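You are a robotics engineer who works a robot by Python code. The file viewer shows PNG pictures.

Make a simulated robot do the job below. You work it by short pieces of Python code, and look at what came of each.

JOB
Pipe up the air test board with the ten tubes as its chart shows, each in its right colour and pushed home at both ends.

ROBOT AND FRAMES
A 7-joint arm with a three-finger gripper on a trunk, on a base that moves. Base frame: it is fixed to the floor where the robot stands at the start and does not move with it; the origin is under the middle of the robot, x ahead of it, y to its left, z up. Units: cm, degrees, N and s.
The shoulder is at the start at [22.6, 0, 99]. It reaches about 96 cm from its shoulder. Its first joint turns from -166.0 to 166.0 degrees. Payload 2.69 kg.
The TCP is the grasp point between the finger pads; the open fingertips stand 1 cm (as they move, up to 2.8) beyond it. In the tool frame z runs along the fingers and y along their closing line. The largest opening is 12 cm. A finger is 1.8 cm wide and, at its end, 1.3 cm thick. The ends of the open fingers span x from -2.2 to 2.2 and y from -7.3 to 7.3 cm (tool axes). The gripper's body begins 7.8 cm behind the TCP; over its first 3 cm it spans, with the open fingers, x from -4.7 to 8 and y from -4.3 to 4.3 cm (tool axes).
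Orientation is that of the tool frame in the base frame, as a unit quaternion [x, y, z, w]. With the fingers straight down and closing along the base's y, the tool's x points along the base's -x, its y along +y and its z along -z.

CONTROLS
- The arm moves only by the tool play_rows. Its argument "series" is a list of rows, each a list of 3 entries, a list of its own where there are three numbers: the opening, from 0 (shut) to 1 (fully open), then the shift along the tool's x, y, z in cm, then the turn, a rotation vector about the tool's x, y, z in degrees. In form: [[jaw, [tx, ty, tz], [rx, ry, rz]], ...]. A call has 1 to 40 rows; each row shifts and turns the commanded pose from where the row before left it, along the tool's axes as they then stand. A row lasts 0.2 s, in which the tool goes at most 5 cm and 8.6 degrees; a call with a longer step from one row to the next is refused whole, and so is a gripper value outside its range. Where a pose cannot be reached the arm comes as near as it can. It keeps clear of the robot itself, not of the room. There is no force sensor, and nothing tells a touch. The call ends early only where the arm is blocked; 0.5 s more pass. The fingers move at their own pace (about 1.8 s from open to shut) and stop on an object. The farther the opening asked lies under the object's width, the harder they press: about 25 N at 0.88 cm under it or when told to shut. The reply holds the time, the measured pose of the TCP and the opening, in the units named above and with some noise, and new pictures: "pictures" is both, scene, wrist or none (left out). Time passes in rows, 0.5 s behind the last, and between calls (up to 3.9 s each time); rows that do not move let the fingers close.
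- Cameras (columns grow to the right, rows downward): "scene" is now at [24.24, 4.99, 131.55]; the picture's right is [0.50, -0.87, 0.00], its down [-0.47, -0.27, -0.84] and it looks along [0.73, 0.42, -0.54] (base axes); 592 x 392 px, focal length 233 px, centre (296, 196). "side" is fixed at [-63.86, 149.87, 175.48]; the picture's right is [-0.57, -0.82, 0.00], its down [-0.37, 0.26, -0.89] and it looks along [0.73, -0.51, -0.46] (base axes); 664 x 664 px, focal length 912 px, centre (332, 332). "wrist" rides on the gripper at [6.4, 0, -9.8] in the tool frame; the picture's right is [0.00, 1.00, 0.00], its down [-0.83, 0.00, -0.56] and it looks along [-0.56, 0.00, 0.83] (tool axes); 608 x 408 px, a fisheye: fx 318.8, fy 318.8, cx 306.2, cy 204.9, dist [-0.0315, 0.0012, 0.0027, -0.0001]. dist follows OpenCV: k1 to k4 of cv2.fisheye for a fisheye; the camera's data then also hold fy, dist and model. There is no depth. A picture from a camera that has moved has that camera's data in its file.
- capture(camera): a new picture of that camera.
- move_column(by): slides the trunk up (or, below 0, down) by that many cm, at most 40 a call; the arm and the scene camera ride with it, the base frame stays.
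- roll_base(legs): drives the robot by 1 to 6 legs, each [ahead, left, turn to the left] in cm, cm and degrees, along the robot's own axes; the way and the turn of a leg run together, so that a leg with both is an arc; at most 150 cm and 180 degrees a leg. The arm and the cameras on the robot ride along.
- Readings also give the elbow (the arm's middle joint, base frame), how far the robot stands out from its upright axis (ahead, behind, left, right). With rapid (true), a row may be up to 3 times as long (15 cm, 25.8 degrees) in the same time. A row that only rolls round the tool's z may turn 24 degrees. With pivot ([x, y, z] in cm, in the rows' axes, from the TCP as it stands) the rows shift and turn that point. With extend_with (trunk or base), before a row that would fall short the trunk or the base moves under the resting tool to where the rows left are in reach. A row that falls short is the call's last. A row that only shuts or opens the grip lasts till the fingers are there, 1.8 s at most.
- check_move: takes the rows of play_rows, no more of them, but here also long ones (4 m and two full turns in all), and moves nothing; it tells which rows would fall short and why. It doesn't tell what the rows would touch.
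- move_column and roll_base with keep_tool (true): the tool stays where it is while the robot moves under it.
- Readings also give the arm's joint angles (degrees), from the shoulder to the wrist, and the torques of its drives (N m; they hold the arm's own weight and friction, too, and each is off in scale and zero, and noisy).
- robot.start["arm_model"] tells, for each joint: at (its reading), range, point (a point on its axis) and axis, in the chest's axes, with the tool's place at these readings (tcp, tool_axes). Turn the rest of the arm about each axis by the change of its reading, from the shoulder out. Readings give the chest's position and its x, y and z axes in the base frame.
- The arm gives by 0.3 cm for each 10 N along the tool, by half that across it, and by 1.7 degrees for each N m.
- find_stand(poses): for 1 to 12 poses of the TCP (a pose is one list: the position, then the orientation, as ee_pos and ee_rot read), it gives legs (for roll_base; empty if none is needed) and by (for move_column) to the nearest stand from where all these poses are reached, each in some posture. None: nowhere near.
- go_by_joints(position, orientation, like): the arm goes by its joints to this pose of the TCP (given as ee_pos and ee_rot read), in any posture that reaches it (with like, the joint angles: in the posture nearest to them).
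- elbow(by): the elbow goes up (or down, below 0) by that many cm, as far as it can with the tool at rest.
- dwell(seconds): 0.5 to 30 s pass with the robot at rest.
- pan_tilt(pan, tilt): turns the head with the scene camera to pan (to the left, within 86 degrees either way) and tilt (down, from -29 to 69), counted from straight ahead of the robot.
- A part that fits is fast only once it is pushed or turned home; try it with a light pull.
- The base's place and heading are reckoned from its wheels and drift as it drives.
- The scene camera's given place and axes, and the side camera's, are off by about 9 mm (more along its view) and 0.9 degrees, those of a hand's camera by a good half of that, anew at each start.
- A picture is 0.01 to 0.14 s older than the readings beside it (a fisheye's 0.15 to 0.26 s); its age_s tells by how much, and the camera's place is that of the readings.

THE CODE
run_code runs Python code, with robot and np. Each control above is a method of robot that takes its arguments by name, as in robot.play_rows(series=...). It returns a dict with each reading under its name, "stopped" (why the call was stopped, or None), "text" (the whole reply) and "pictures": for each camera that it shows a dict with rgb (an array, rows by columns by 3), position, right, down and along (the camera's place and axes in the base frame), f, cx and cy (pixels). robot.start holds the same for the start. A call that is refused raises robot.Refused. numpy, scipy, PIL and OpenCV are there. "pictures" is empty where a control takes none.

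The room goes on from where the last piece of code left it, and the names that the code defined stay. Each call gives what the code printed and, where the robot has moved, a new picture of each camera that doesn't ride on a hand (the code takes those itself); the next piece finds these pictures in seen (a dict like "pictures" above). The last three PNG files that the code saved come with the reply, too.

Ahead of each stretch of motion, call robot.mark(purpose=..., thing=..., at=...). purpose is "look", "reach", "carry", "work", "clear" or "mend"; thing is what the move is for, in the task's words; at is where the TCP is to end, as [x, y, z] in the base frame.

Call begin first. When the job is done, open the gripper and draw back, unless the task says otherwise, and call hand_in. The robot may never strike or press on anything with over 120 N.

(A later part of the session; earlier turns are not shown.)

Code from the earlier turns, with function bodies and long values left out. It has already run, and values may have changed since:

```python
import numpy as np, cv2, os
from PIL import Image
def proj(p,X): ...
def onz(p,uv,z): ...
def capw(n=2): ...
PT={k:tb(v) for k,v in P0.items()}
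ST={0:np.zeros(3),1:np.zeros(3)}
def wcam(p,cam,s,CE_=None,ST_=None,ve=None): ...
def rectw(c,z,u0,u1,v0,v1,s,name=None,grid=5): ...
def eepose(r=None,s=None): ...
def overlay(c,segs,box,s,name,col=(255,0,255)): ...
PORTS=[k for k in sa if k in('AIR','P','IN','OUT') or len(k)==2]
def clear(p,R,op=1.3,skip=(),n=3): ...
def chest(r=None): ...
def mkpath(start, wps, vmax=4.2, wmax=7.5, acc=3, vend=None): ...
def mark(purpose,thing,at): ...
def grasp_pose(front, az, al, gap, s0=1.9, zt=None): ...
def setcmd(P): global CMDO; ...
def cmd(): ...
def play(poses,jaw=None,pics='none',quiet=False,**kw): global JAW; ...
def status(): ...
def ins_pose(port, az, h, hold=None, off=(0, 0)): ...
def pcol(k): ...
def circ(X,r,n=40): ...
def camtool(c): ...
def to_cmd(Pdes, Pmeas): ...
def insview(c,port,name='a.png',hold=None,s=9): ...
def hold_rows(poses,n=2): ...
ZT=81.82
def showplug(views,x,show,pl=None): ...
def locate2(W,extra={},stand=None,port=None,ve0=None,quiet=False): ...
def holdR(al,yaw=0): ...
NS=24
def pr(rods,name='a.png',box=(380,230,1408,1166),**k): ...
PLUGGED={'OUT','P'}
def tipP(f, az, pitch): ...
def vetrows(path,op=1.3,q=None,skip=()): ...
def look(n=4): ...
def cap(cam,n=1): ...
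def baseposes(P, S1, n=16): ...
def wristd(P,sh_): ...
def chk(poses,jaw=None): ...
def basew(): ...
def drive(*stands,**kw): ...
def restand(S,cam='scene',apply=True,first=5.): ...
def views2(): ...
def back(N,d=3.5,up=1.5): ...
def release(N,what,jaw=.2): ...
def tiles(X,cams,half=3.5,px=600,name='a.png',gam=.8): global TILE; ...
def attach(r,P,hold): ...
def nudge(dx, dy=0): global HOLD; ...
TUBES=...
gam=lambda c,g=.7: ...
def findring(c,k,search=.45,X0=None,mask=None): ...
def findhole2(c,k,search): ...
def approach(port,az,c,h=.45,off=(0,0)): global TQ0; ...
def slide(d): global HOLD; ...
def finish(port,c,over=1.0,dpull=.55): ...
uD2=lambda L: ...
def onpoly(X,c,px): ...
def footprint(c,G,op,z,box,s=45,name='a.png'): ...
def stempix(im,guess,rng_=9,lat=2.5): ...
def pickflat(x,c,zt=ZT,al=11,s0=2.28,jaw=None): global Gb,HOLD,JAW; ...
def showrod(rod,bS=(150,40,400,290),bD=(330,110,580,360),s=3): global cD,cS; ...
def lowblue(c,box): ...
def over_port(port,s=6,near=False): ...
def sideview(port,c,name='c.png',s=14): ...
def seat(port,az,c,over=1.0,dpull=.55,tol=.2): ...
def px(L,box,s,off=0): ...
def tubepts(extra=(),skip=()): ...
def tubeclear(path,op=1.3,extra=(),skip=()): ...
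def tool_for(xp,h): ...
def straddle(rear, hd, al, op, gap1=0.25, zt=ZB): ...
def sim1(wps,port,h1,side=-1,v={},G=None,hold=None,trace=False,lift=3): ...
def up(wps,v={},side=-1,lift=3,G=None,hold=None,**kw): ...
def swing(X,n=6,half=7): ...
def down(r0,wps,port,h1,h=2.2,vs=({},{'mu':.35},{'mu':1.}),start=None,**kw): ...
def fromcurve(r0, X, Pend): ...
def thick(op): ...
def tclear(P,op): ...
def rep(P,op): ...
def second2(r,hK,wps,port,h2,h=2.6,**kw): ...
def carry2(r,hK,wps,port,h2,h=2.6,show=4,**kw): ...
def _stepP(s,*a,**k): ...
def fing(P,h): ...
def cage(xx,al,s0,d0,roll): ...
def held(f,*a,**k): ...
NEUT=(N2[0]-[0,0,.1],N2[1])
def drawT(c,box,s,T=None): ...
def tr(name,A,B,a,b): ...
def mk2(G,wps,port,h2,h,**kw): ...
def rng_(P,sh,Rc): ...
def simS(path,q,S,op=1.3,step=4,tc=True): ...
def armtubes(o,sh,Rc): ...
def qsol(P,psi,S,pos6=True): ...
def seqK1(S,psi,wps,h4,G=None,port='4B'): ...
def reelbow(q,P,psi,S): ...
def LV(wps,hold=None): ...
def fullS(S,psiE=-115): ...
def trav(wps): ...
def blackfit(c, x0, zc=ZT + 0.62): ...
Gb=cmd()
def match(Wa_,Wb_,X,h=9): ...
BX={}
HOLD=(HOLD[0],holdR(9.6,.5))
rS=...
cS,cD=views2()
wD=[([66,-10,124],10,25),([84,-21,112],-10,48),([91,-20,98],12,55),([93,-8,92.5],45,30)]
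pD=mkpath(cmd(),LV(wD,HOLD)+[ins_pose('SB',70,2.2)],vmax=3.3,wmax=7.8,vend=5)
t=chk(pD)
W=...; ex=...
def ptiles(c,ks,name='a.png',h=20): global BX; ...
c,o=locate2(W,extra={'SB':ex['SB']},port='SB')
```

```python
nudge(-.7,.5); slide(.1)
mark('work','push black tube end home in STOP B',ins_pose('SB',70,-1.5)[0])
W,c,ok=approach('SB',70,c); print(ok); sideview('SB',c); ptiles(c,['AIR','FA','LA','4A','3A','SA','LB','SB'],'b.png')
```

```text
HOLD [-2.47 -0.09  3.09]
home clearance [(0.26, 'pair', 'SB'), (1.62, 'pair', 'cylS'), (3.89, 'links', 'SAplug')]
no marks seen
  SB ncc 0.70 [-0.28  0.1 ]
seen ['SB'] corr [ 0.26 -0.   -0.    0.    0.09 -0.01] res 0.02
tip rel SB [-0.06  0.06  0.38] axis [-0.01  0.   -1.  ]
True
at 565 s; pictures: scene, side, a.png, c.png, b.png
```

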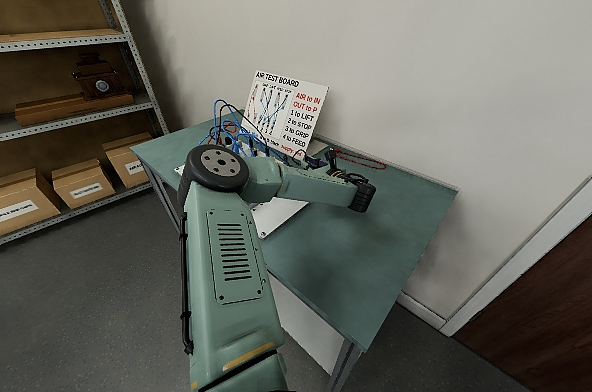

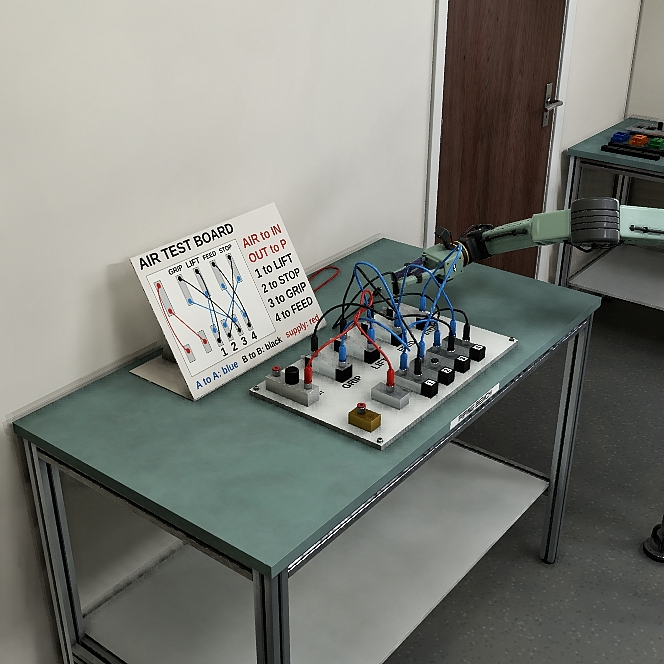

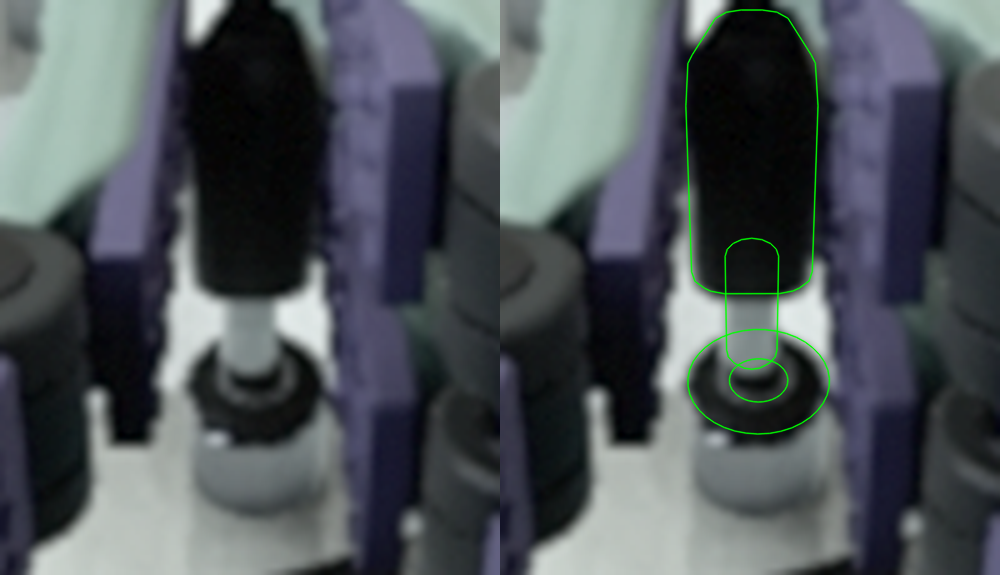

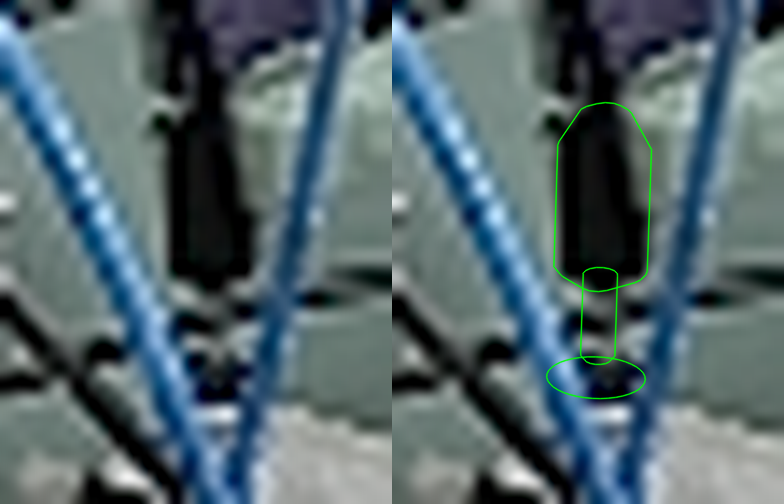

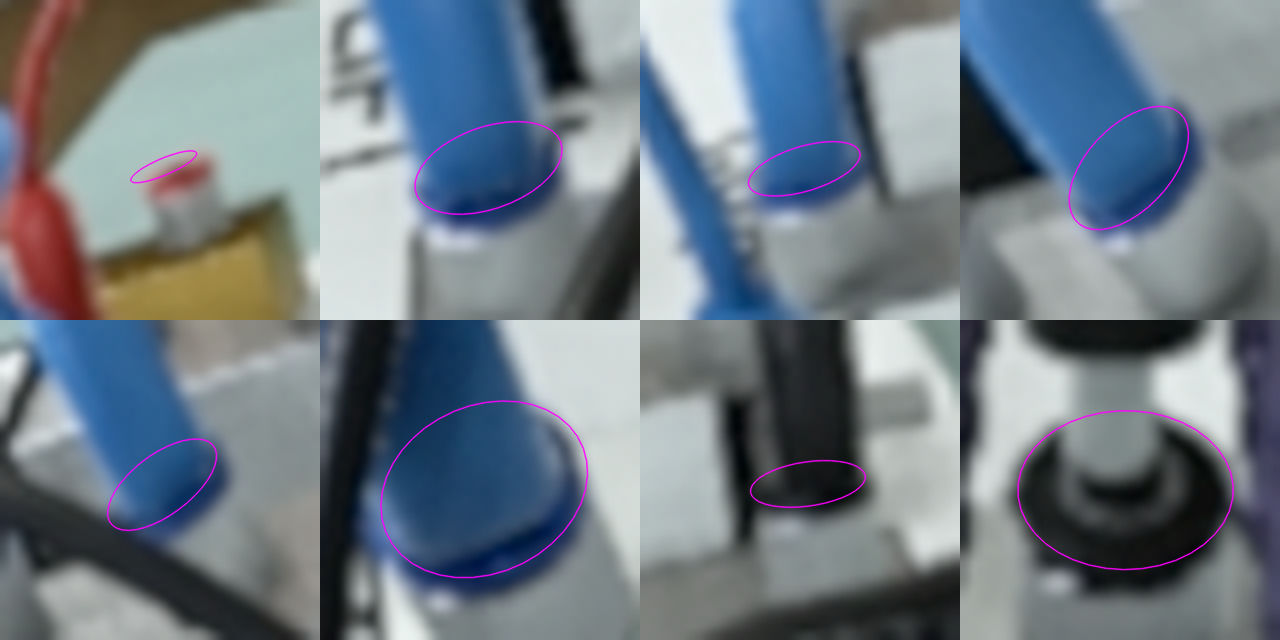

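```python
finish('SB',c,over=1.1,dpull=.33)
```

```text
entered: F [ 1.4  -0.42  3.37]
pushed: F [-0.52 -1.55 18.8 ] ee z 90.44 err [0.05 0.13 1.01]
no marks seen
tip rel [-0.13  0.2  -1.36]
pull: up 1.41 F [ 0.92 -2.82 -3.41] ee z 90.54
at 568 s; pictures: scene, side, b.png
```

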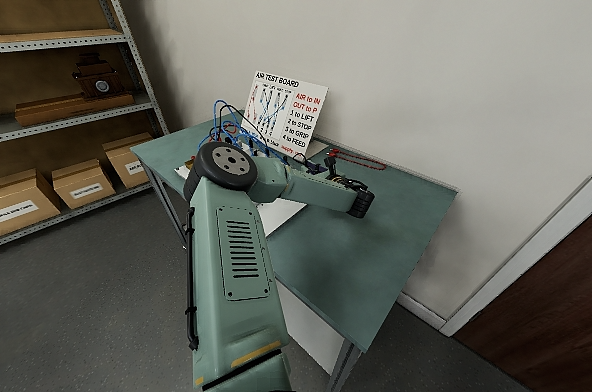

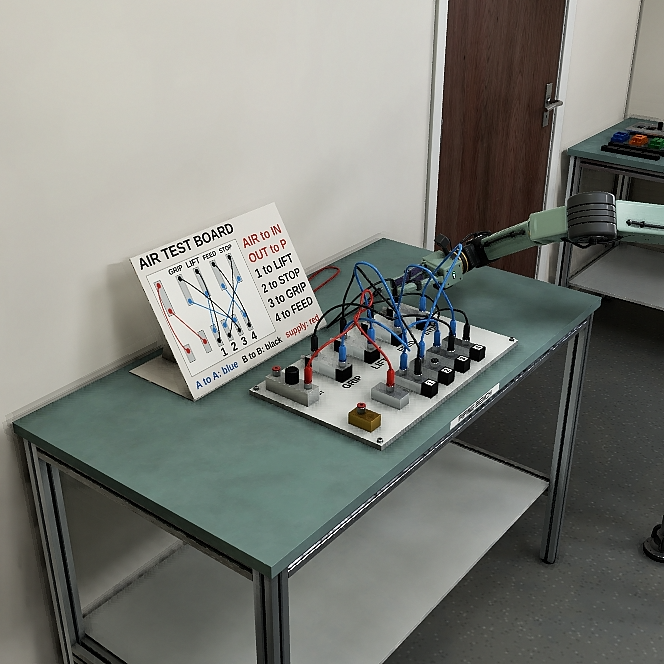

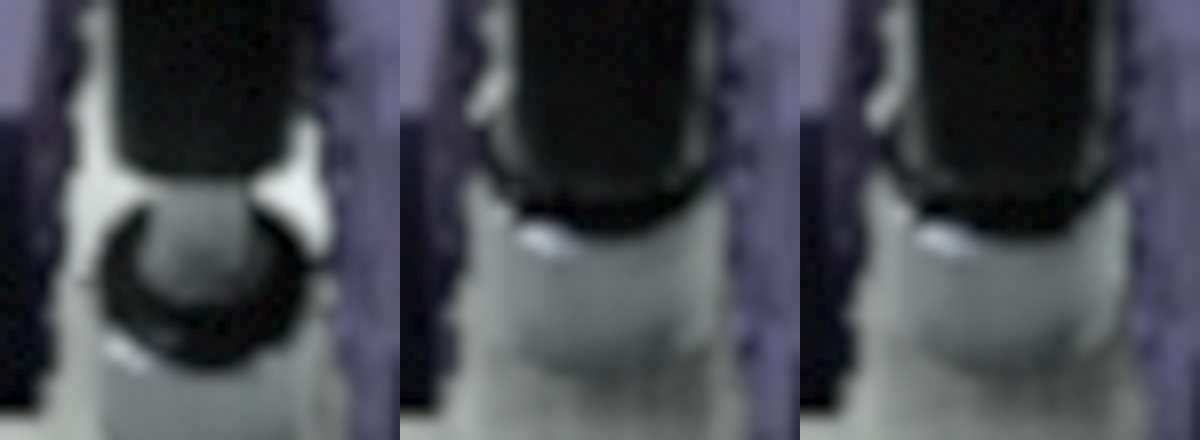

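```python
PLUGGED.add('SB'); cS,cD=views2(); W,c=look(3)
tiles(np.array([92,-6,83.]),[cS,cD],14,700,'a.png',.6); Image.fromarray(W['rgb']).resize((1216,816),Image.BICUBIC).save('b.png'); status()
```

```text
t 568.4 tcp [86.36  3.32 90.54] err [ 0.03  0.24 -0.31] rot err [ 0.09 -0.13 -0.11] open 1.33 
   q [-19.8, 106.1, 119.5, 99.7, 155.1, 91.3, -121.1] psi 58 cz 103.82 tq [-2.27, 22.06, -9.89, -3.63, 2.2, 1.88, -0.12]
at 568 s; pictures: a.png, b.png
```

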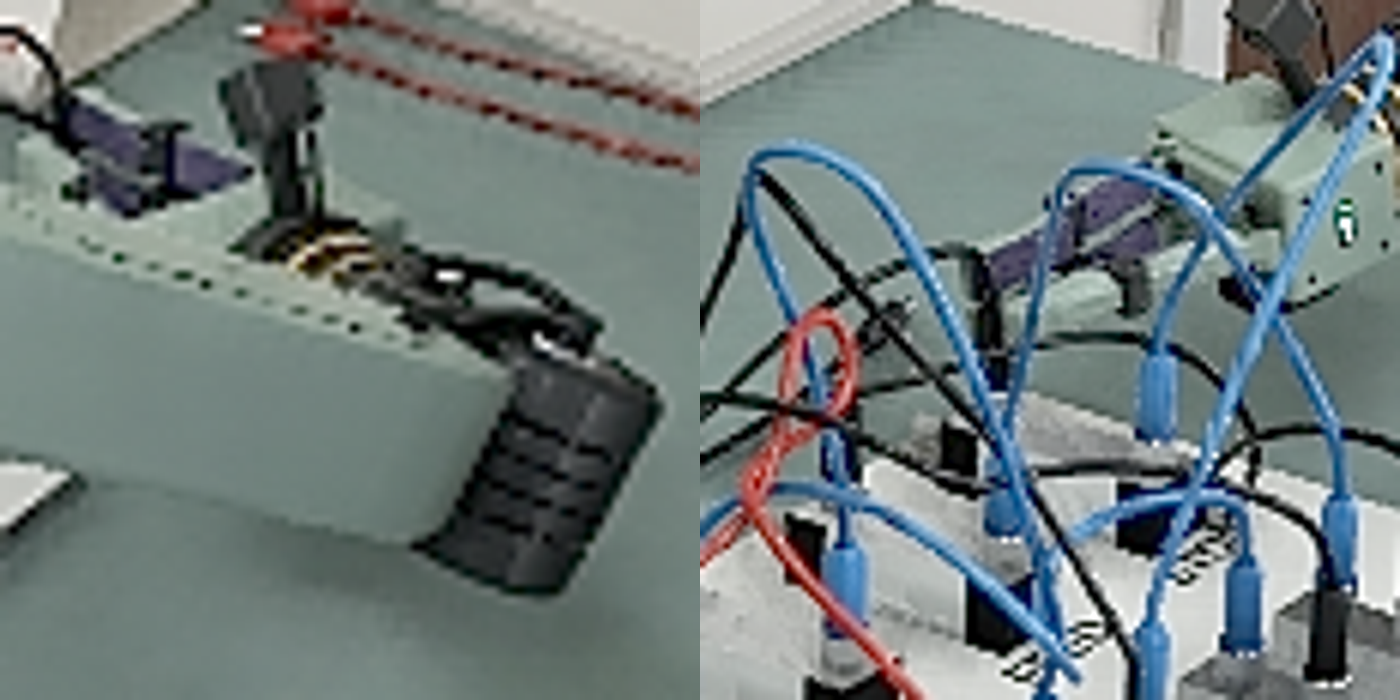

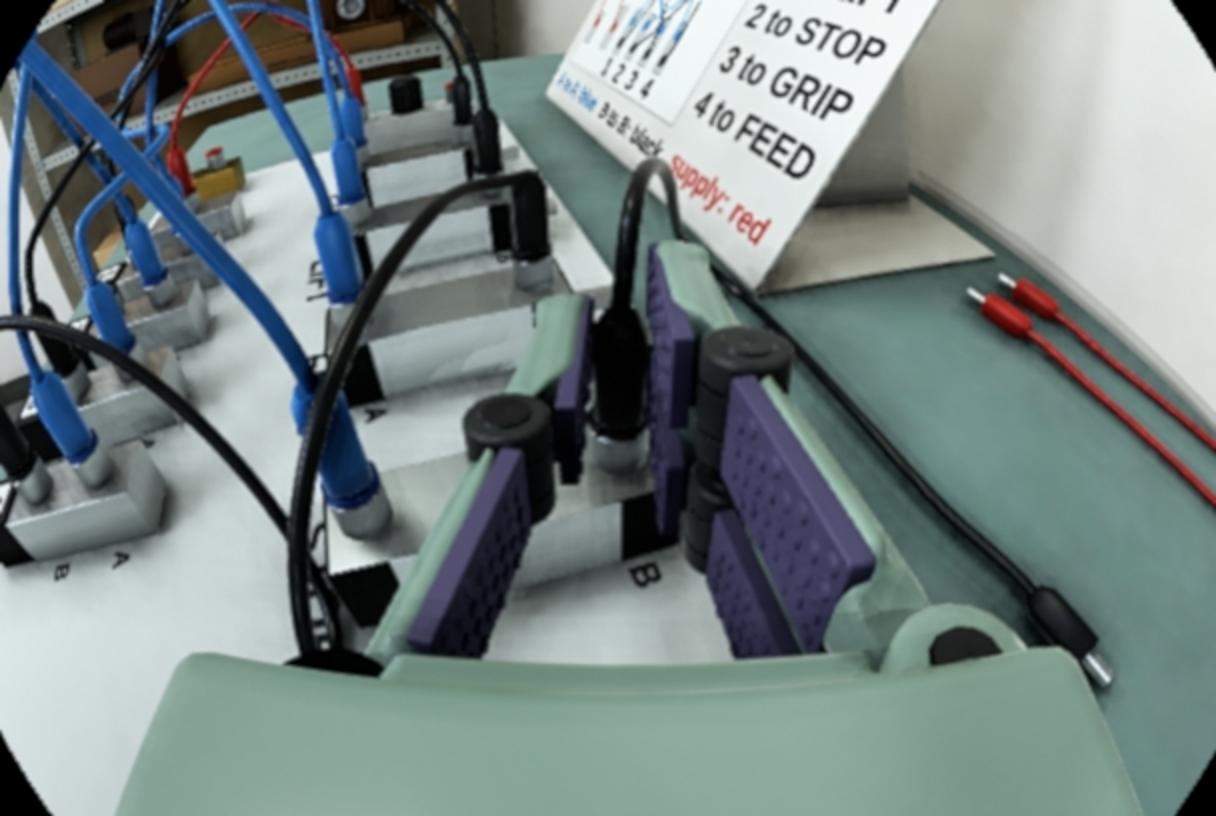

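```python
c,o=locate2(W,quiet=True)
Rr=onz(c,np.array([1038,597])/2-.25,ZT+.62); Ff=onz(c,np.array([1086,652])/2-.25,ZT+.62); Tt=onz(c,np.array([1106,683])/2-.25,ZT+.62); print(Rr,Ff,Tt)
az=np.degrees(np.arctan2(*(Tt-Rr)[[1,0]])); print(az)
tub=np.array([onz(c,np.array(p)/2-.25,ZT+.25) for p in [(735,280),(800,355),(880,440),(950,515),(1010,572)]]); print(np.round(tub,1))
G=grasp_pose(Ff,az,9.5,.03,2.35,ZT-.1); print('wrist d',wristd(G,chest()[0]),wristd((G[0]-G[1][:,2]*7,G[1]),chest()[0]),clear(*G,op=2.6,n=4))
```

```text
no marks seen
[99.16 -2.93 82.44] [99.53 -5.67 82.44] [99.5  -7.05 82.44]
-85.37044643292654
[[98.  18.1 82.1]
 [97.8 11.6 82.1]
 [98.1  5.9 82.1]
 [98.5  1.7 82.1]
 [99.1 -1.5 82.1]]
wrist d 78.25302364543775 79.45718235779609 [(-0.07, 'pair', 'table'), (4.83, 'single', 'board'), (5.43, 'single', 'screws'), (8.35, 'box', 'SBplug')]
at 568 s; pictures: none, as the robot has not moved
```

```python
xg=np.array([99.5,-5.7,ZT+.62,-86,0,0.]); G=grasp_pose(xg[:3],-86,9.5,.03,2.35,ZT-.1); pre=(G[0]-G[1][:,2]*7.5,G[1])
sh=chest()[0]; M4=(42.5,-37,45.1); d=np.array([M4[0]-sh[0],M4[1]-sh[1],0]); pre0=(pre[0]-d,pre[1]); N=NEUT
TUBES['SB']=np.vstack([PT['SB'],PT['SB']+[0,0,3],[89,9,93],[93,14,91],[96,19,86],tub,Rr])
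pw=mkpath(N,[back(N),tipP([86.5,-2,95],68,38),pre0],wmax=7.8); o=vetrows(pw,op=2.4); tubeclear(pw,2.4); print([round(x[2]) for x in o]); t=chk([N]+pw); print(t)
bp,bb=baseposes(pw[-1],M4); print(min(clear(*P,op=2.4)[0] for P in bp),np.round(bb[-1])); tubeclear(bp)
q=simS(mkpath(pre,[G]),o[-1][0],M4)[-1][0]
p=mk2(G,[([92,-8,93],60,70),([80,-5,102],25,50),([70,2,104],8,38),([61.5,13,101],5,25),([61.5,22,94],8,10)],'2B',10,1.5); simS(p+[ins_pose('2B',10,-1.5)],q,M4);
```

```text
end q [-11.  98.  83.  41.  81. 102. -82.] psi 94 min margin 9.2 max step 8 arm (9.4, 'table') err 0.02
  rows 17 hand ((0.29, 'pair', 'SBplug'), 0) psi [58, 60, 64, 70, 76, 82, 88, 92, 94]
  tubes {'R1': (24.2, 16, 'cam'), 'GA': (20.6, 16, 'cam'), 'GB': (22.3, 16, 'cam'), 'LA': (20.5, 16, 'cam'), 'LB': (19.1, 16, 'cam'), 'FA': (11.8, 16, 'cam'), 'SA': (4.9, 2, 'single'), 'FB': (4.9, 2, 'single'), 'SB': (4.9, 2, 'single')}
[9, 10, 14, 12, 12, 12, 12, 14, 15, 17, 18, 20, 18, 16, 14, 13, 13]
every row is in reach
(5.7, 'pair', 'screws') [ 27. -53.   0.]
  tubes {'R1': (24.8, 2, 'cam'), 'GA': (22.1, 2, 'cam'), 'GB': (23.9, 2, 'cam'), 'LA': (21.0, 2, 'cam'), 'LB': (19.1, 2, 'cam'), 'FA': (13.0, 2, 'cam'), 'SA': (9.0, 2, 'box'), 'FB': (9.3, 2, 'cam'), 'SB': (6.4, 2, 'cam')}
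  end q [-13.  92.  85.  49.  82.  96. -86.] psi 94 min margin 13.1 max step 3 arm (12.3, 'SBplug') err 0.00
   rows 5 hand ((-0.07, 'pair', 'table'), 4) psi [94, 94] marg [13, 19]
  tubes {'R1': (29.2, 2, 'cam'), 'GA': (29.1, 2, 'cam'), 'GB': (28.5, 2, 'cam'), 'LA': (24.8, 2, 'cam'), 'LB': (20.6, 2, 'cam'), 'FA': (18.7, 3, 'cam'), 'SA': (15.2, 3, 'box'), 'FB': (12.7, 4, 'cam'), 'SB': (0.5, 4, 'single')}
   arm-tubes (np.float64(6.7), 4, 'SA')
  end q [-77.  44.  45.  89.  81.  68.  55.] psi 150 min margin 13.9 max step 12 arm (13.0, 'SBplug') err 0.01
   rows 27 hand ((0.26, 'pair', '2B'), 26) psi [94, 90, 88, 97, 123, 138, 149] marg [18, 14, 19, 22, 28, 31, 46]
  tubes {'R1': (11.4, 26, 'single'), 'GA': (4.4, 25, 'pair'), 'GB': (1.9, 25, 'pair'), 'LA': (5.3, 25, 'single'), 'LB': (4.0, 25, 'single'), 'FA': (5.6, 21, 'pair'), 'SA': (1.8, 17, 'single'), 'FB': (9.6, 26, 'links'), 'SB': (5.9, 2, 'pair')}
   arm-tubes (np.float64(7.1), 0, 'SA')
at 568 s; pictures: scene, side
```

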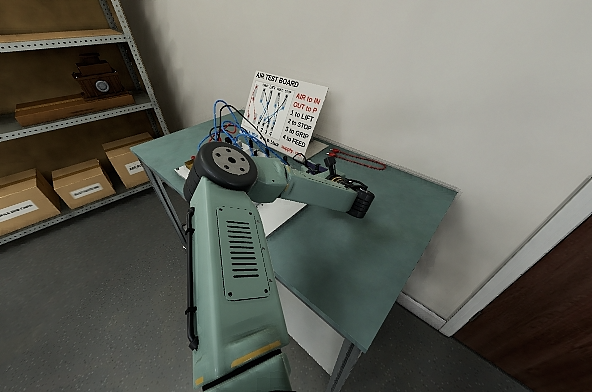

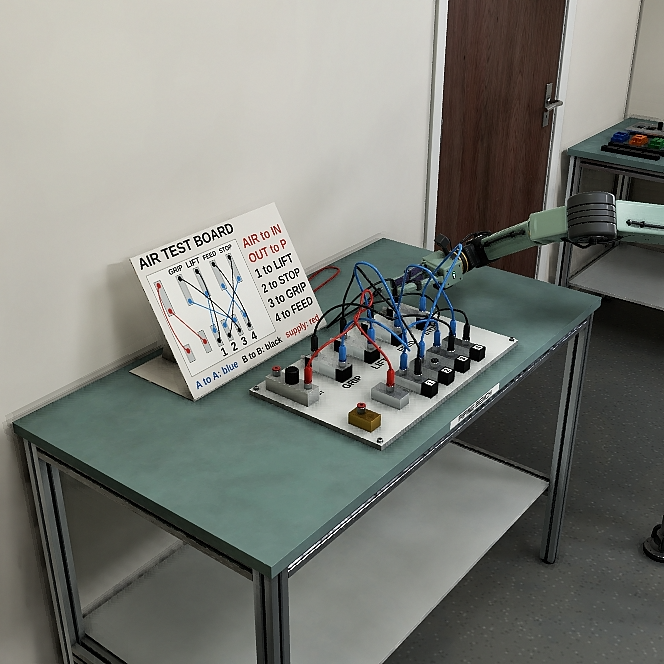

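```python
M4=(42,-38.2,45.1); d=np.array([M4[0]-sh[0],M4[1]-sh[1],0]); pre0=(pre[0]-d,pre[1])
pw=mkpath(N,[back(N),tipP([86.5,-2,95],68,38),pre0],wmax=7.8); o=vetrows(pw,op=2.4); t=chk([N]+pw); print(t)
if 'every' in t:
    release(N,'black tube end in STOP B',.19)
    mark('reach','free end of the black tube, for 2B',G[0]); play(pw,.22)
    r=drive(M4); restand(cap('scene',3)); setcmd(eepose()); print(chest()[0],basew()); status()
    W,c=look(3); Image.fromarray(W['rgb']).save('b.png'); rectw(gam(c),ZT+.6,91,106,-12,3,50,'a.png',1)
```

```text
end q [ -7.  98.  83.  34.  82. 103. -78.] psi 94 min margin 9.2 max step 9 arm (9.4, 'table') err 0.02
  rows 17 hand ((0.29, 'pair', 'SBplug'), 0) psi [58, 60, 64, 70, 76, 82, 88, 92, 94]
every row is in reach
t 573.0 tcp [88.76 -1.09 92.56] err [ 0.1   0.16 -0.05] rot err [ 0.11 -0.24 -0.25] open 2.58 
   q [-6.0, 98.1, 82.1, 30.8, 82.9, 103.7, -76.3] psi 95 cz 103.48 tq [-0.8, 24.6, -6.24, 1.66, -0.18, -0.04, -0.24]
legs [[7.3, -7.6, 0.0]]
stand [-1.45  2.21 -0.61] was [-1.32  2.03 -0.71] ch2:0.75(0.0,0.1) ch4:0.74(0.0,0.0) ch5:0.79(0.1,0.1) ch7:0.87(0.0,-0.1) ch8:0.84(0.0,-0.1) s_nl:0.78(0.2,-0.4) s_nr:0.75(0.0,0.0)
[ 42.1  -37.77 103.49] (array([ 26.05, -53.58,   0.  ]), np.float64(45.29380976066994))
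t 574.5 tcp [99.37 -0.81 92.64] err [0. 0. 0.] rot err [0. 0. 0.] open 2.58 
   q [-6.1, 98.2, 82.2, 31.2, 83.0, 103.6, -76.5] psi 95 cz 103.49 tq [-1.12, 24.51, -5.73, 1.52, -0.24, -0.03, -0.2]
at 575 s; pictures: scene, side, b.png, a.png
```

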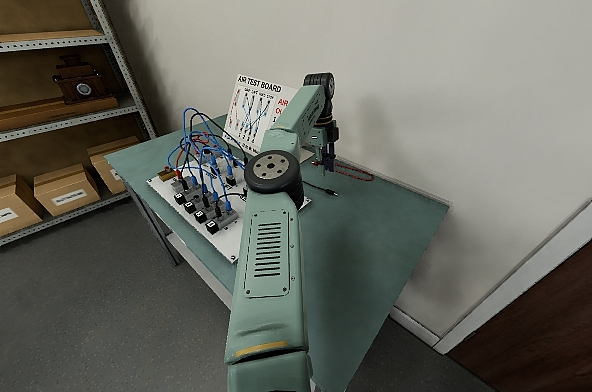

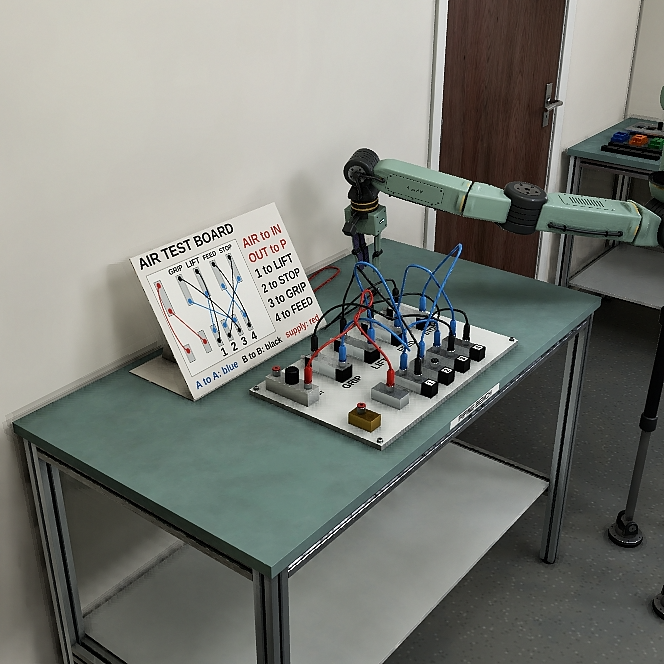

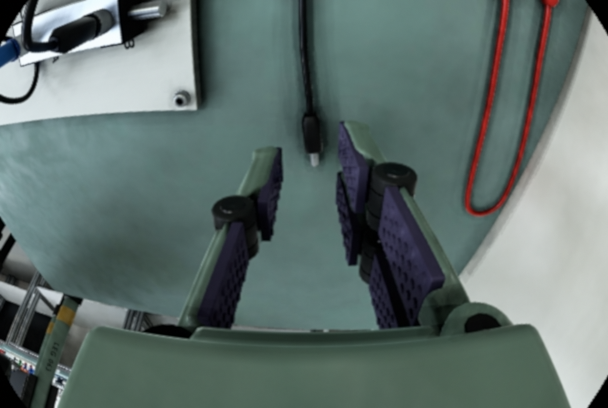

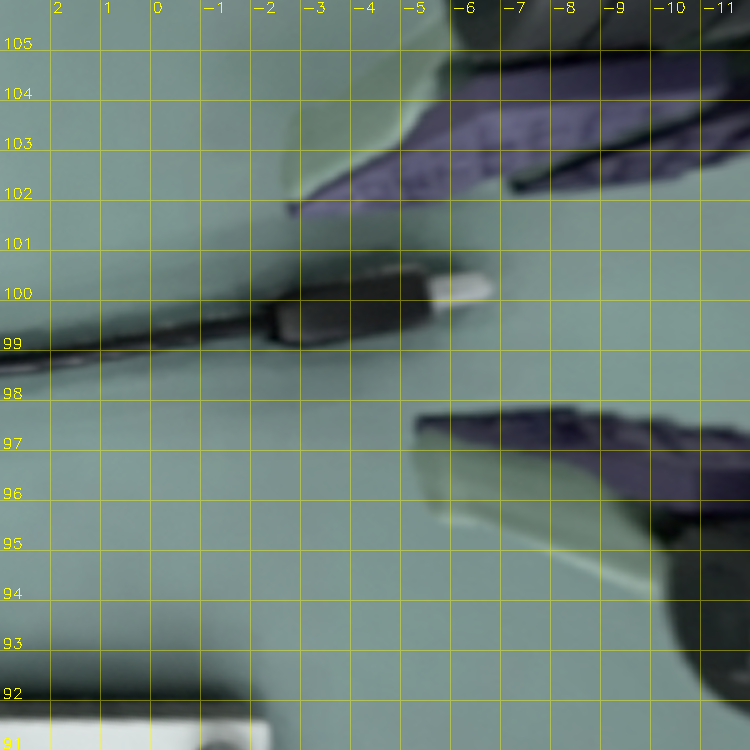

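```python
x,ob=blackfit(c,np.array([100.08,-5.35,ZT+.62,-80.5,0,0.])); print(x); showplug([c],x,'b.png')
if np.linalg.norm(x[:2]-[100.08,-5.35])<.35:
    xa,cb=pickflat(x,c,zt=ZT-.1,al=9.5,s0=2.4); print(HOLD[0])
```

```text
[100.09  -5.17  82.44 -80.5    0.     0.  ]
grasp [99.58 -2.17 85.21] [(-0.07, 'pair', 'table'), (5.09, 'single', 'board'), (5.63, 'single', 'screws')]
t 577.3 tcp [99.65 -2.2  85.26] err [ 0.07 -0.03  0.05] rot err [-0.08 -0.22  0.1 ] open 2.58 
   q [-11.6, 91.8, 83.3, 44.0, 83.8, 96.3, -87.7] psi 96 cz 103.49 tq [-0.59, 24.49, -7.96, 1.0, -0.35, -0.01, -0.27]
in hand: front [-2.68 -0.09  3.34] lean 9.7 yaw 0.2 s0 2.64
moved [-0.04 -0.36]
shift [ 0.03 -0.24  0.  ]
t 578.1 tcp [99.74 -2.51 85.26] err [ 0.13 -0.1   0.05] rot err [-0.08 -0.22  0.1 ] open 1.33 
   q [-11.7, 91.7, 83.3, 44.7, 83.7, 96.3, -88.2] psi 96 cz 103.49 tq [-0.67, 23.73, -8.09, 1.67, -0.24, -0.04, -0.16]
hold [-2.22 -0.06  3.24 10.02  0.6 ] +- [0.05 0.02 0.07 0.6  1.  ] res [ 0.05 -0.33 -0.05  0.38  0.31  0.2  -0.07]
[-2.22 -0.06  3.24]
at 578 s; pictures: scene, side, b.png, a.png
```

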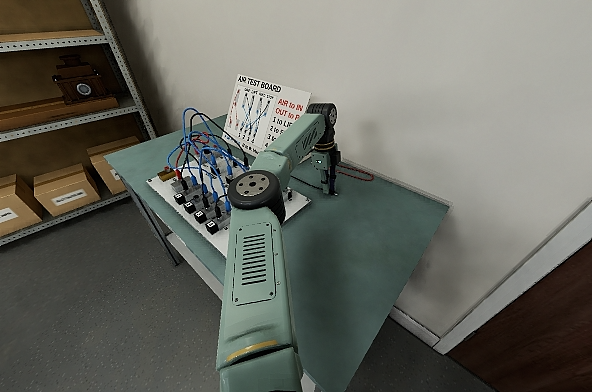

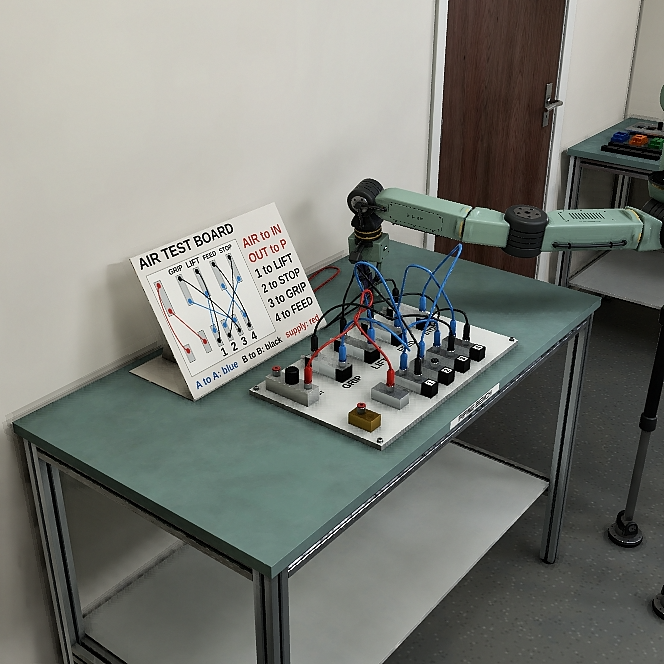

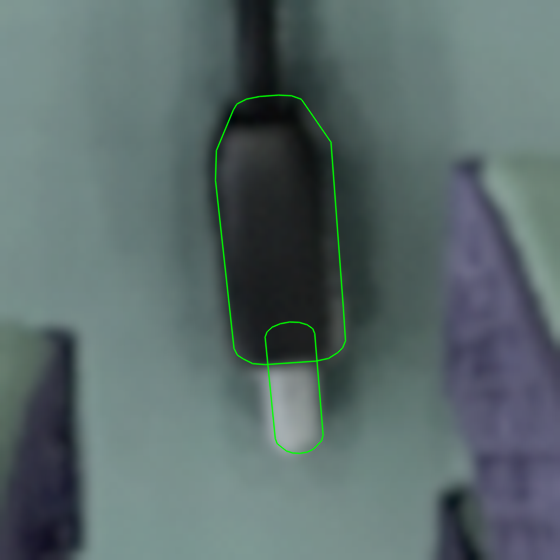

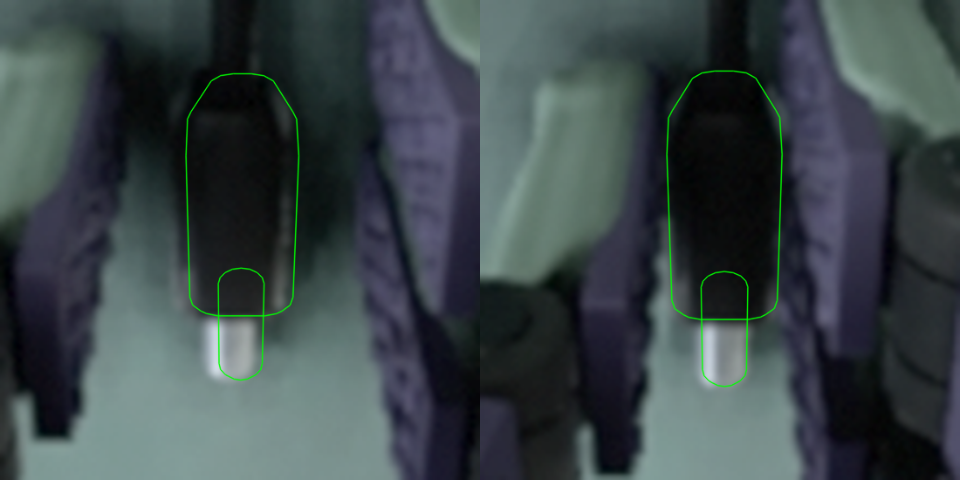

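```python
HOLD=(HOLD[0],holdR(9.7,.5)); slide(.06); TUBES.pop('SB',None)
r1,hK=held(attach,rS,Gb,HOLD); print(np.round(r1.pts()[:NS+1:2]).astype(int).tolist())
out={};paths={}
for nm,wps in [('hi',[([96,-12,94],70,75),([85,-11,105],30,55),([71,0,107],8,38),([61,13,102],5,25),([61.5,22,94],8,10)]),
               ('mid',[([94,-11,92],65,75),([82,-9,99],25,55),([69,0,101],8,38),([61,13,98],5,22),([61.5,22,93],8,8)])]:
    print(nm); out[nm],paths[nm]=held(carry2,r1,hK,wps,'2B',10,h=1.6,show=5)
pr(list(out.values()))
```

```text
HOLD [-2.19 -0.06  3.2 ]
[[87, 5, 90], [89, 7, 92], [92, 10, 92], [94, 12, 91], [97, 15, 89], [99, 17, 88], [101, 18, 85], [101, 16, 83], [100, 12, 82], [99, 9, 82], [99, 5, 82], [99, 1, 82], [99, -2, 82]]
hi
   3 d 15 [[89, 7, 93], [92, 11, 93], [96, 14, 89], [98, 17, 85], [100, 12, 84], [99, 8, 87], [99, 3, 89], [99, -3, 91]]
   8 d 19 [[89, 7, 93], [93, 9, 96], [99, 10, 95], [104, 10, 93], [103, 5, 92], [101, 2, 96], [99, -2, 99], [96, -7, 100]]
   13 d 23 [[88, 6, 94], [91, 6, 99], [95, 6, 102], [100, 5, 104], [98, 1, 103], [94, -1, 105], [90, -4, 108], [86, -7, 109]]
   18 d 27 [[87, 6, 94], [86, 8, 99], [85, 10, 104], [87, 11, 109], [87, 6, 108], [81, 6, 109], [76, 6, 111], [71, 5, 111]]
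   23 d 31 [[86, 7, 93], [84, 10, 97], [81, 14, 99], [81, 17, 104], [78, 14, 104], [74, 16, 103], [69, 19, 104], [63, 20, 103]]
   28 d 28 [[86, 6, 93], [82, 9, 97], [79, 12, 100], [76, 14, 104], [71, 14, 104], [69, 18, 101], [68, 21, 96], [66, 23, 92]]
(-60, -362) apex [ 74.  13. 105.] minz 94.5 E 917 tw -360 [[87, 5, 90], [85, 7, 95], [81, 10, 97], [78, 13, 101], [74, 13, 105], [70, 15, 103], [69, 19, 100], [67, 22, 95], [66, 23, 90]]
  end q [-73.  45.  39.  88.  83.  71.  52.] psi 153 min margin 12.6 max step 10 arm (13.1, 'SBplug') err 0.01
  rows 28 hand ((0.83, 'pair', 'table'), 0) psi [95, 93, 90, 89, 94, 114, 131, 141, 149, 153]
  tubes {'R1': (11.6, 27, 'single'), 'GA': (4.5, 27, 'pair'), 'GB': (2.1, 27, 'pair'), 'LA': (5.3, 27, 'single'), 'LB': (4.0, 27, 'single'), 'FA': (5.9, 23, 'pair'), 'SA': (2.1, 27, 'pair'), 'FB': (9.9, 27, 'links')}
mid
   3 d 15 [[89, 7, 93], [92, 11, 92], [96, 14, 89], [99, 17, 85], [100, 13, 83], [99, 8, 86], [98, 3, 88], [98, -2, 90]]
   8 d 15 [[89, 7, 93], [93, 9, 94], [98, 11, 93], [103, 12, 90], [102, 7, 89], [100, 3, 92], [97, -1, 95], [95, -6, 96]]
   13 d 18 [[88, 6, 94], [92, 6, 98], [96, 5, 101], [101, 3, 101], [99, 0, 99], [94, -2, 101], [89, -4, 103], [85, -6, 103]]
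   18 d 24 [[87, 6, 94], [85, 7, 99], [83, 9, 104], [85, 9, 109], [85, 6, 107], [80, 6, 106], [74, 5, 106], [69, 5, 105]]
   23 d 31 [[86, 6, 94], [82, 7, 97], [79, 9, 101], [75, 8, 106], [71, 8, 104], [69, 13, 102], [66, 18, 101], [63, 21, 99]]
(-85, -336) apex [ 72.   7. 102.] minz 93.9 E 785 tw -332 [[87, 5, 90], [85, 6, 95], [81, 8, 98], [76, 8, 102], [72, 7, 102], [70, 10, 99], [69, 15, 97], [67, 20, 94], [66, 23, 90]]
  end q [-76.  47.  44.  88.  80.  68.  52.] psi 149 min margin 13.5 max step 10 arm (13.1, 'SBplug') err 0.01
  rows 27 hand ((0.82, 'pair', 'table'), 0) psi [95, 94, 90, 90, 95, 112, 129, 139, 147]
  tubes {'R1': (11.6, 26, 'single'), 'GA': (4.5, 26, 'pair'), 'GB': (2.1, 26, 'pair'), 'LA': (5.3, 26, 'single'), 'LB': (4.0, 26, 'single'), 'FA': (6.4, 22, 'pair'), 'SA': (2.1, 26, 'pair'), 'FB': (8.7, 21, 'pair')}
at 578 s; pictures: a.png
```

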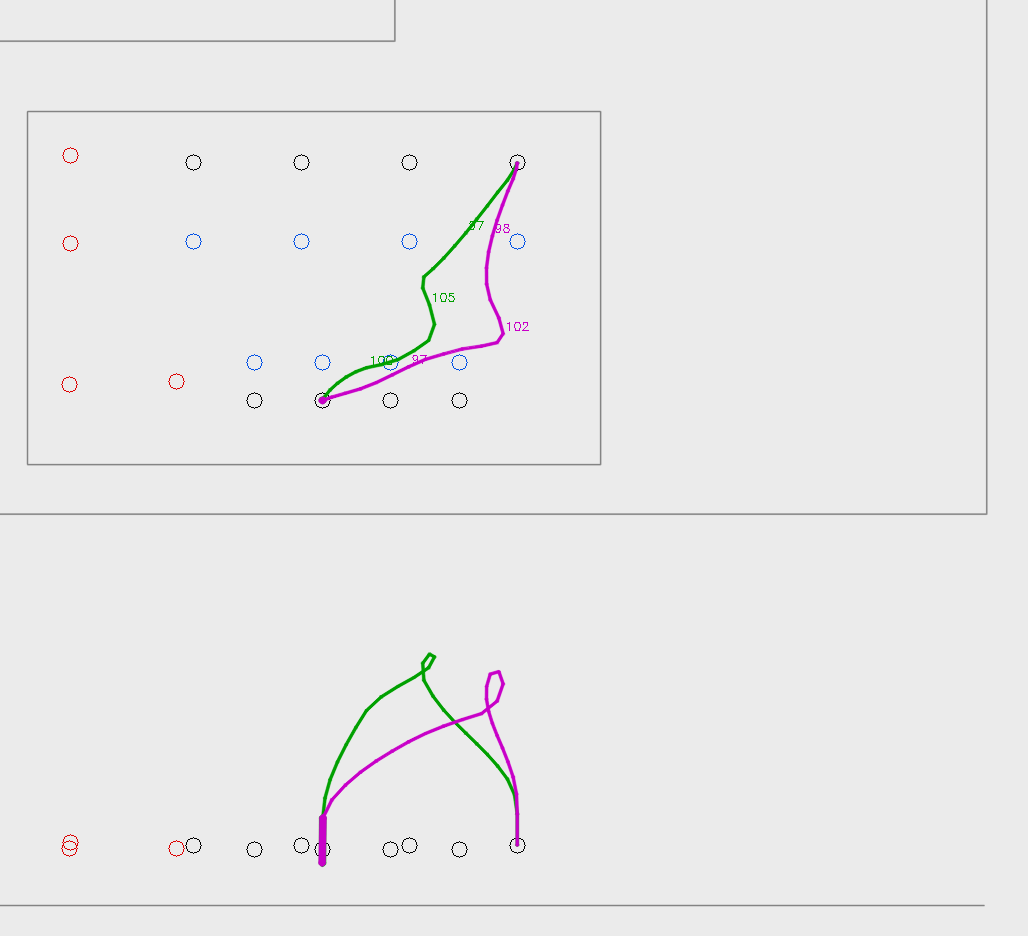

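```python
wps=[([94,-11,92],65,75),([82,-9,100],25,55),([69,0,102],8,38),([61,13,98.5],5,22),([61.8,21.5,93],8,8)]
L=(Gb[0]-Gb[1][:,2]*2+[0,0,2],Gb[1]); path=mkpath(Gb,[L]+LV(wps,HOLD),wmax=7.5,vmax=3.8,vend=6); o=vetrows(path); tubeclear(path); t=chk(path); print(t)
if 'every' in t:
    mark('carry','black tube end to 2B',ins_pose('2B',10,-1.5)[0]); play(hold_rows(path),0)
    W,c=look(3); overlay(gam(c),[circ(PT[k],.8) for k in PORTS],(0,0,608,408),2,'a.png')
    cS,cD=views2(); tiles(np.array([74,12,96.]),[cS,cD],19,700,'b.png')
```

```text
end q [-78.  55.  43.  90.  80.  77.  44.] psi 146 min margin 13.5 max step 9 arm (13.0, 'SBplug') err 0.01
  rows 28 hand ((0.77, 'pair', 'table'), 0) psi [95, 94, 90, 90, 94, 110, 127, 138, 144, 146]
  tubes {'R1': (14.7, 27, 'single'), 'GA': (7.9, 27, 'pair'), 'GB': (5.1, 26, 'pair'), 'LA': (9.4, 27, 'single'), 'LB': (7.7, 27, 'single'), 'FA': (6.3, 23, 'pair'), 'SA': (3.9, 19, 'single'), 'FB': (8.7, 23, 'pair')}
every row is in reach
t 584.3 tcp [59.74 21.16 97.43] err [ 0.08  0.04 -0.11] rot err [-0.3   0.15 -0.08] open 1.29 
   q [-78.8, 55.6, 43.7, 89.8, 79.6, 76.1, 44.3] psi 145 cz 103.37 tq [-0.99, 19.22, -7.46, 6.53, -1.03, -1.35, -0.3]
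at 584 s; pictures: scene, side, a.png, b.png
```

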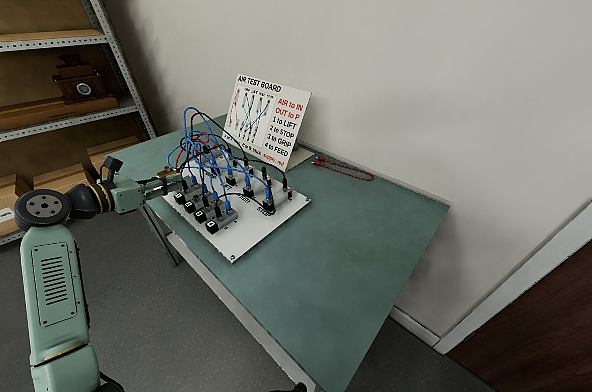

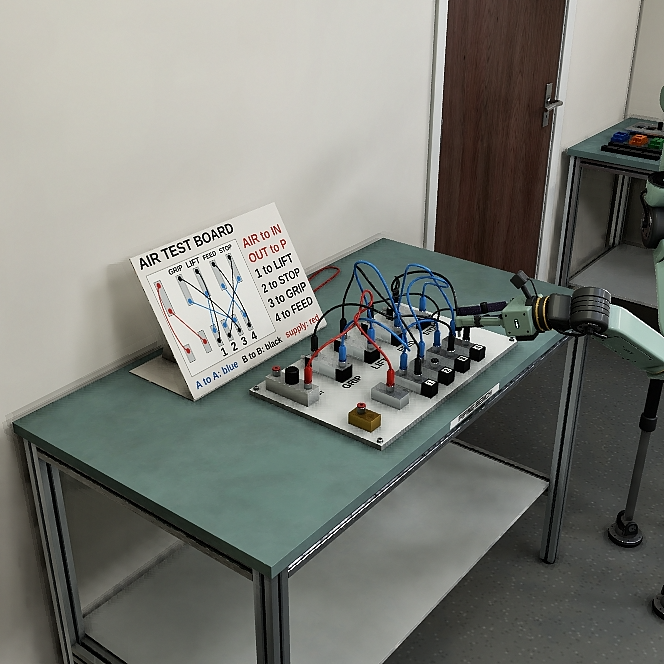

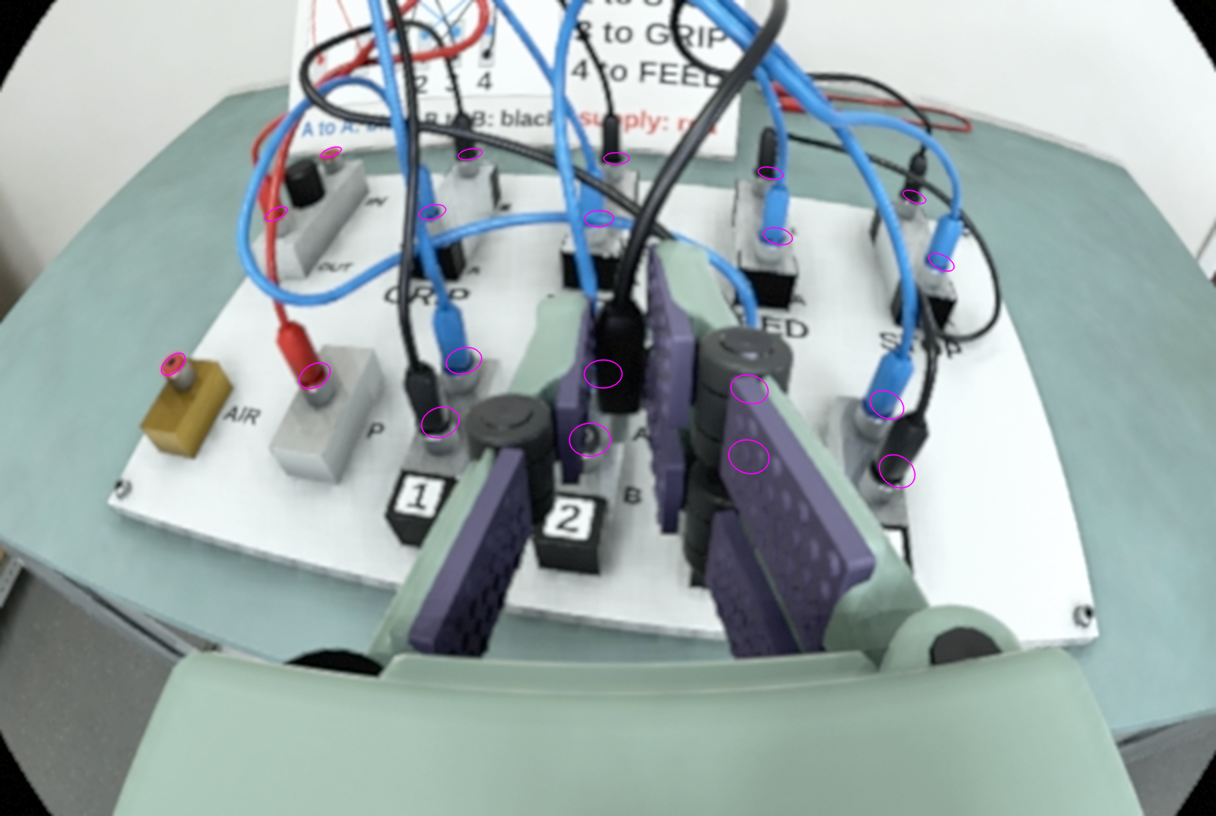

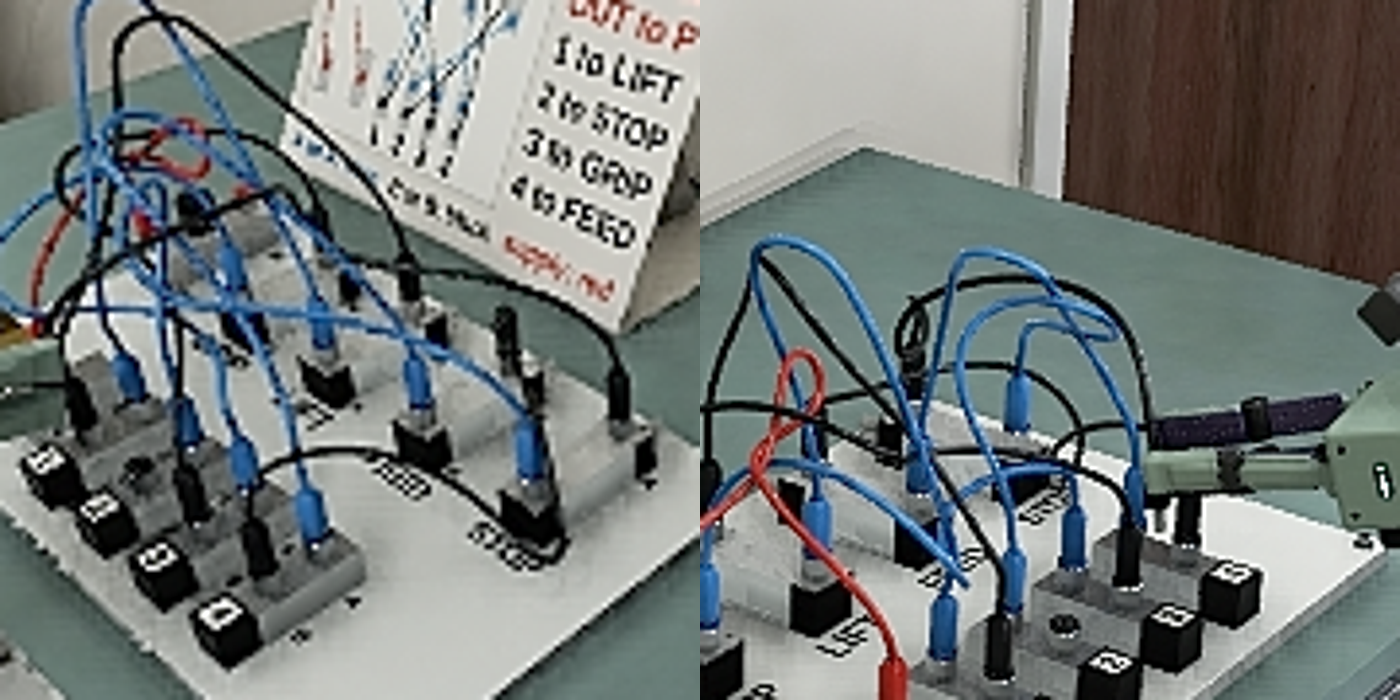

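```python
c,o=locate2(W)
Gc=to_cmd(ins_pose('2B',10,1.5),camtool(c)); print(Gc[0]-ins_pose('2B',10,1.5)[0])
path=mkpath(cmd(),[(Gc[0]+[-1.3,-.2,1.2],Gc[1]),Gc],vmax=2,vend=5); vetrows(path)
play(hold_rows(path),0); W,c=over_port('2B'); sideview('2B',c)
```

```text
no marks seen
[0.07 0.   0.32]
  end q [-76.  48.  44.  88.  80.  68.  52.] psi 149 min margin 39.7 max step 3 arm (14.9, 'table') err 0.01
  rows 7 hand ((2.7, 'pair', '2Aplug'), 6) psi [146, 147, 149, 149, 149, 149, 149]
t 586.2 tcp [63.26 22.7  92.95] err [0.19 0.08 0.01] rot err [-0.15 -0.02  0.04] open 1.29 
   q [-75.5, 47.8, 43.7, 87.8, 80.3, 68.1, 51.7] psi 149 cz 103.37 tq [-1.17, 18.83, -7.52, 7.35, -1.27, -1.21, -0.24]
no marks seen
  2B ncc 0.92 [0.   0.35]
seen ['2B'] corr [ 0.31  0.04 -0.   -0.02  0.1  -0.01] res 0.02
tip rel 2B [ 0.06 -0.32  1.58] axis [-0. -0. -1.]
stem seen minus model {'front': array([0.12, 0.25]), 'tip': array([ 0.2 , -0.14])}
at 586 s; pictures: scene, side, b.png, a.png, c.png
```

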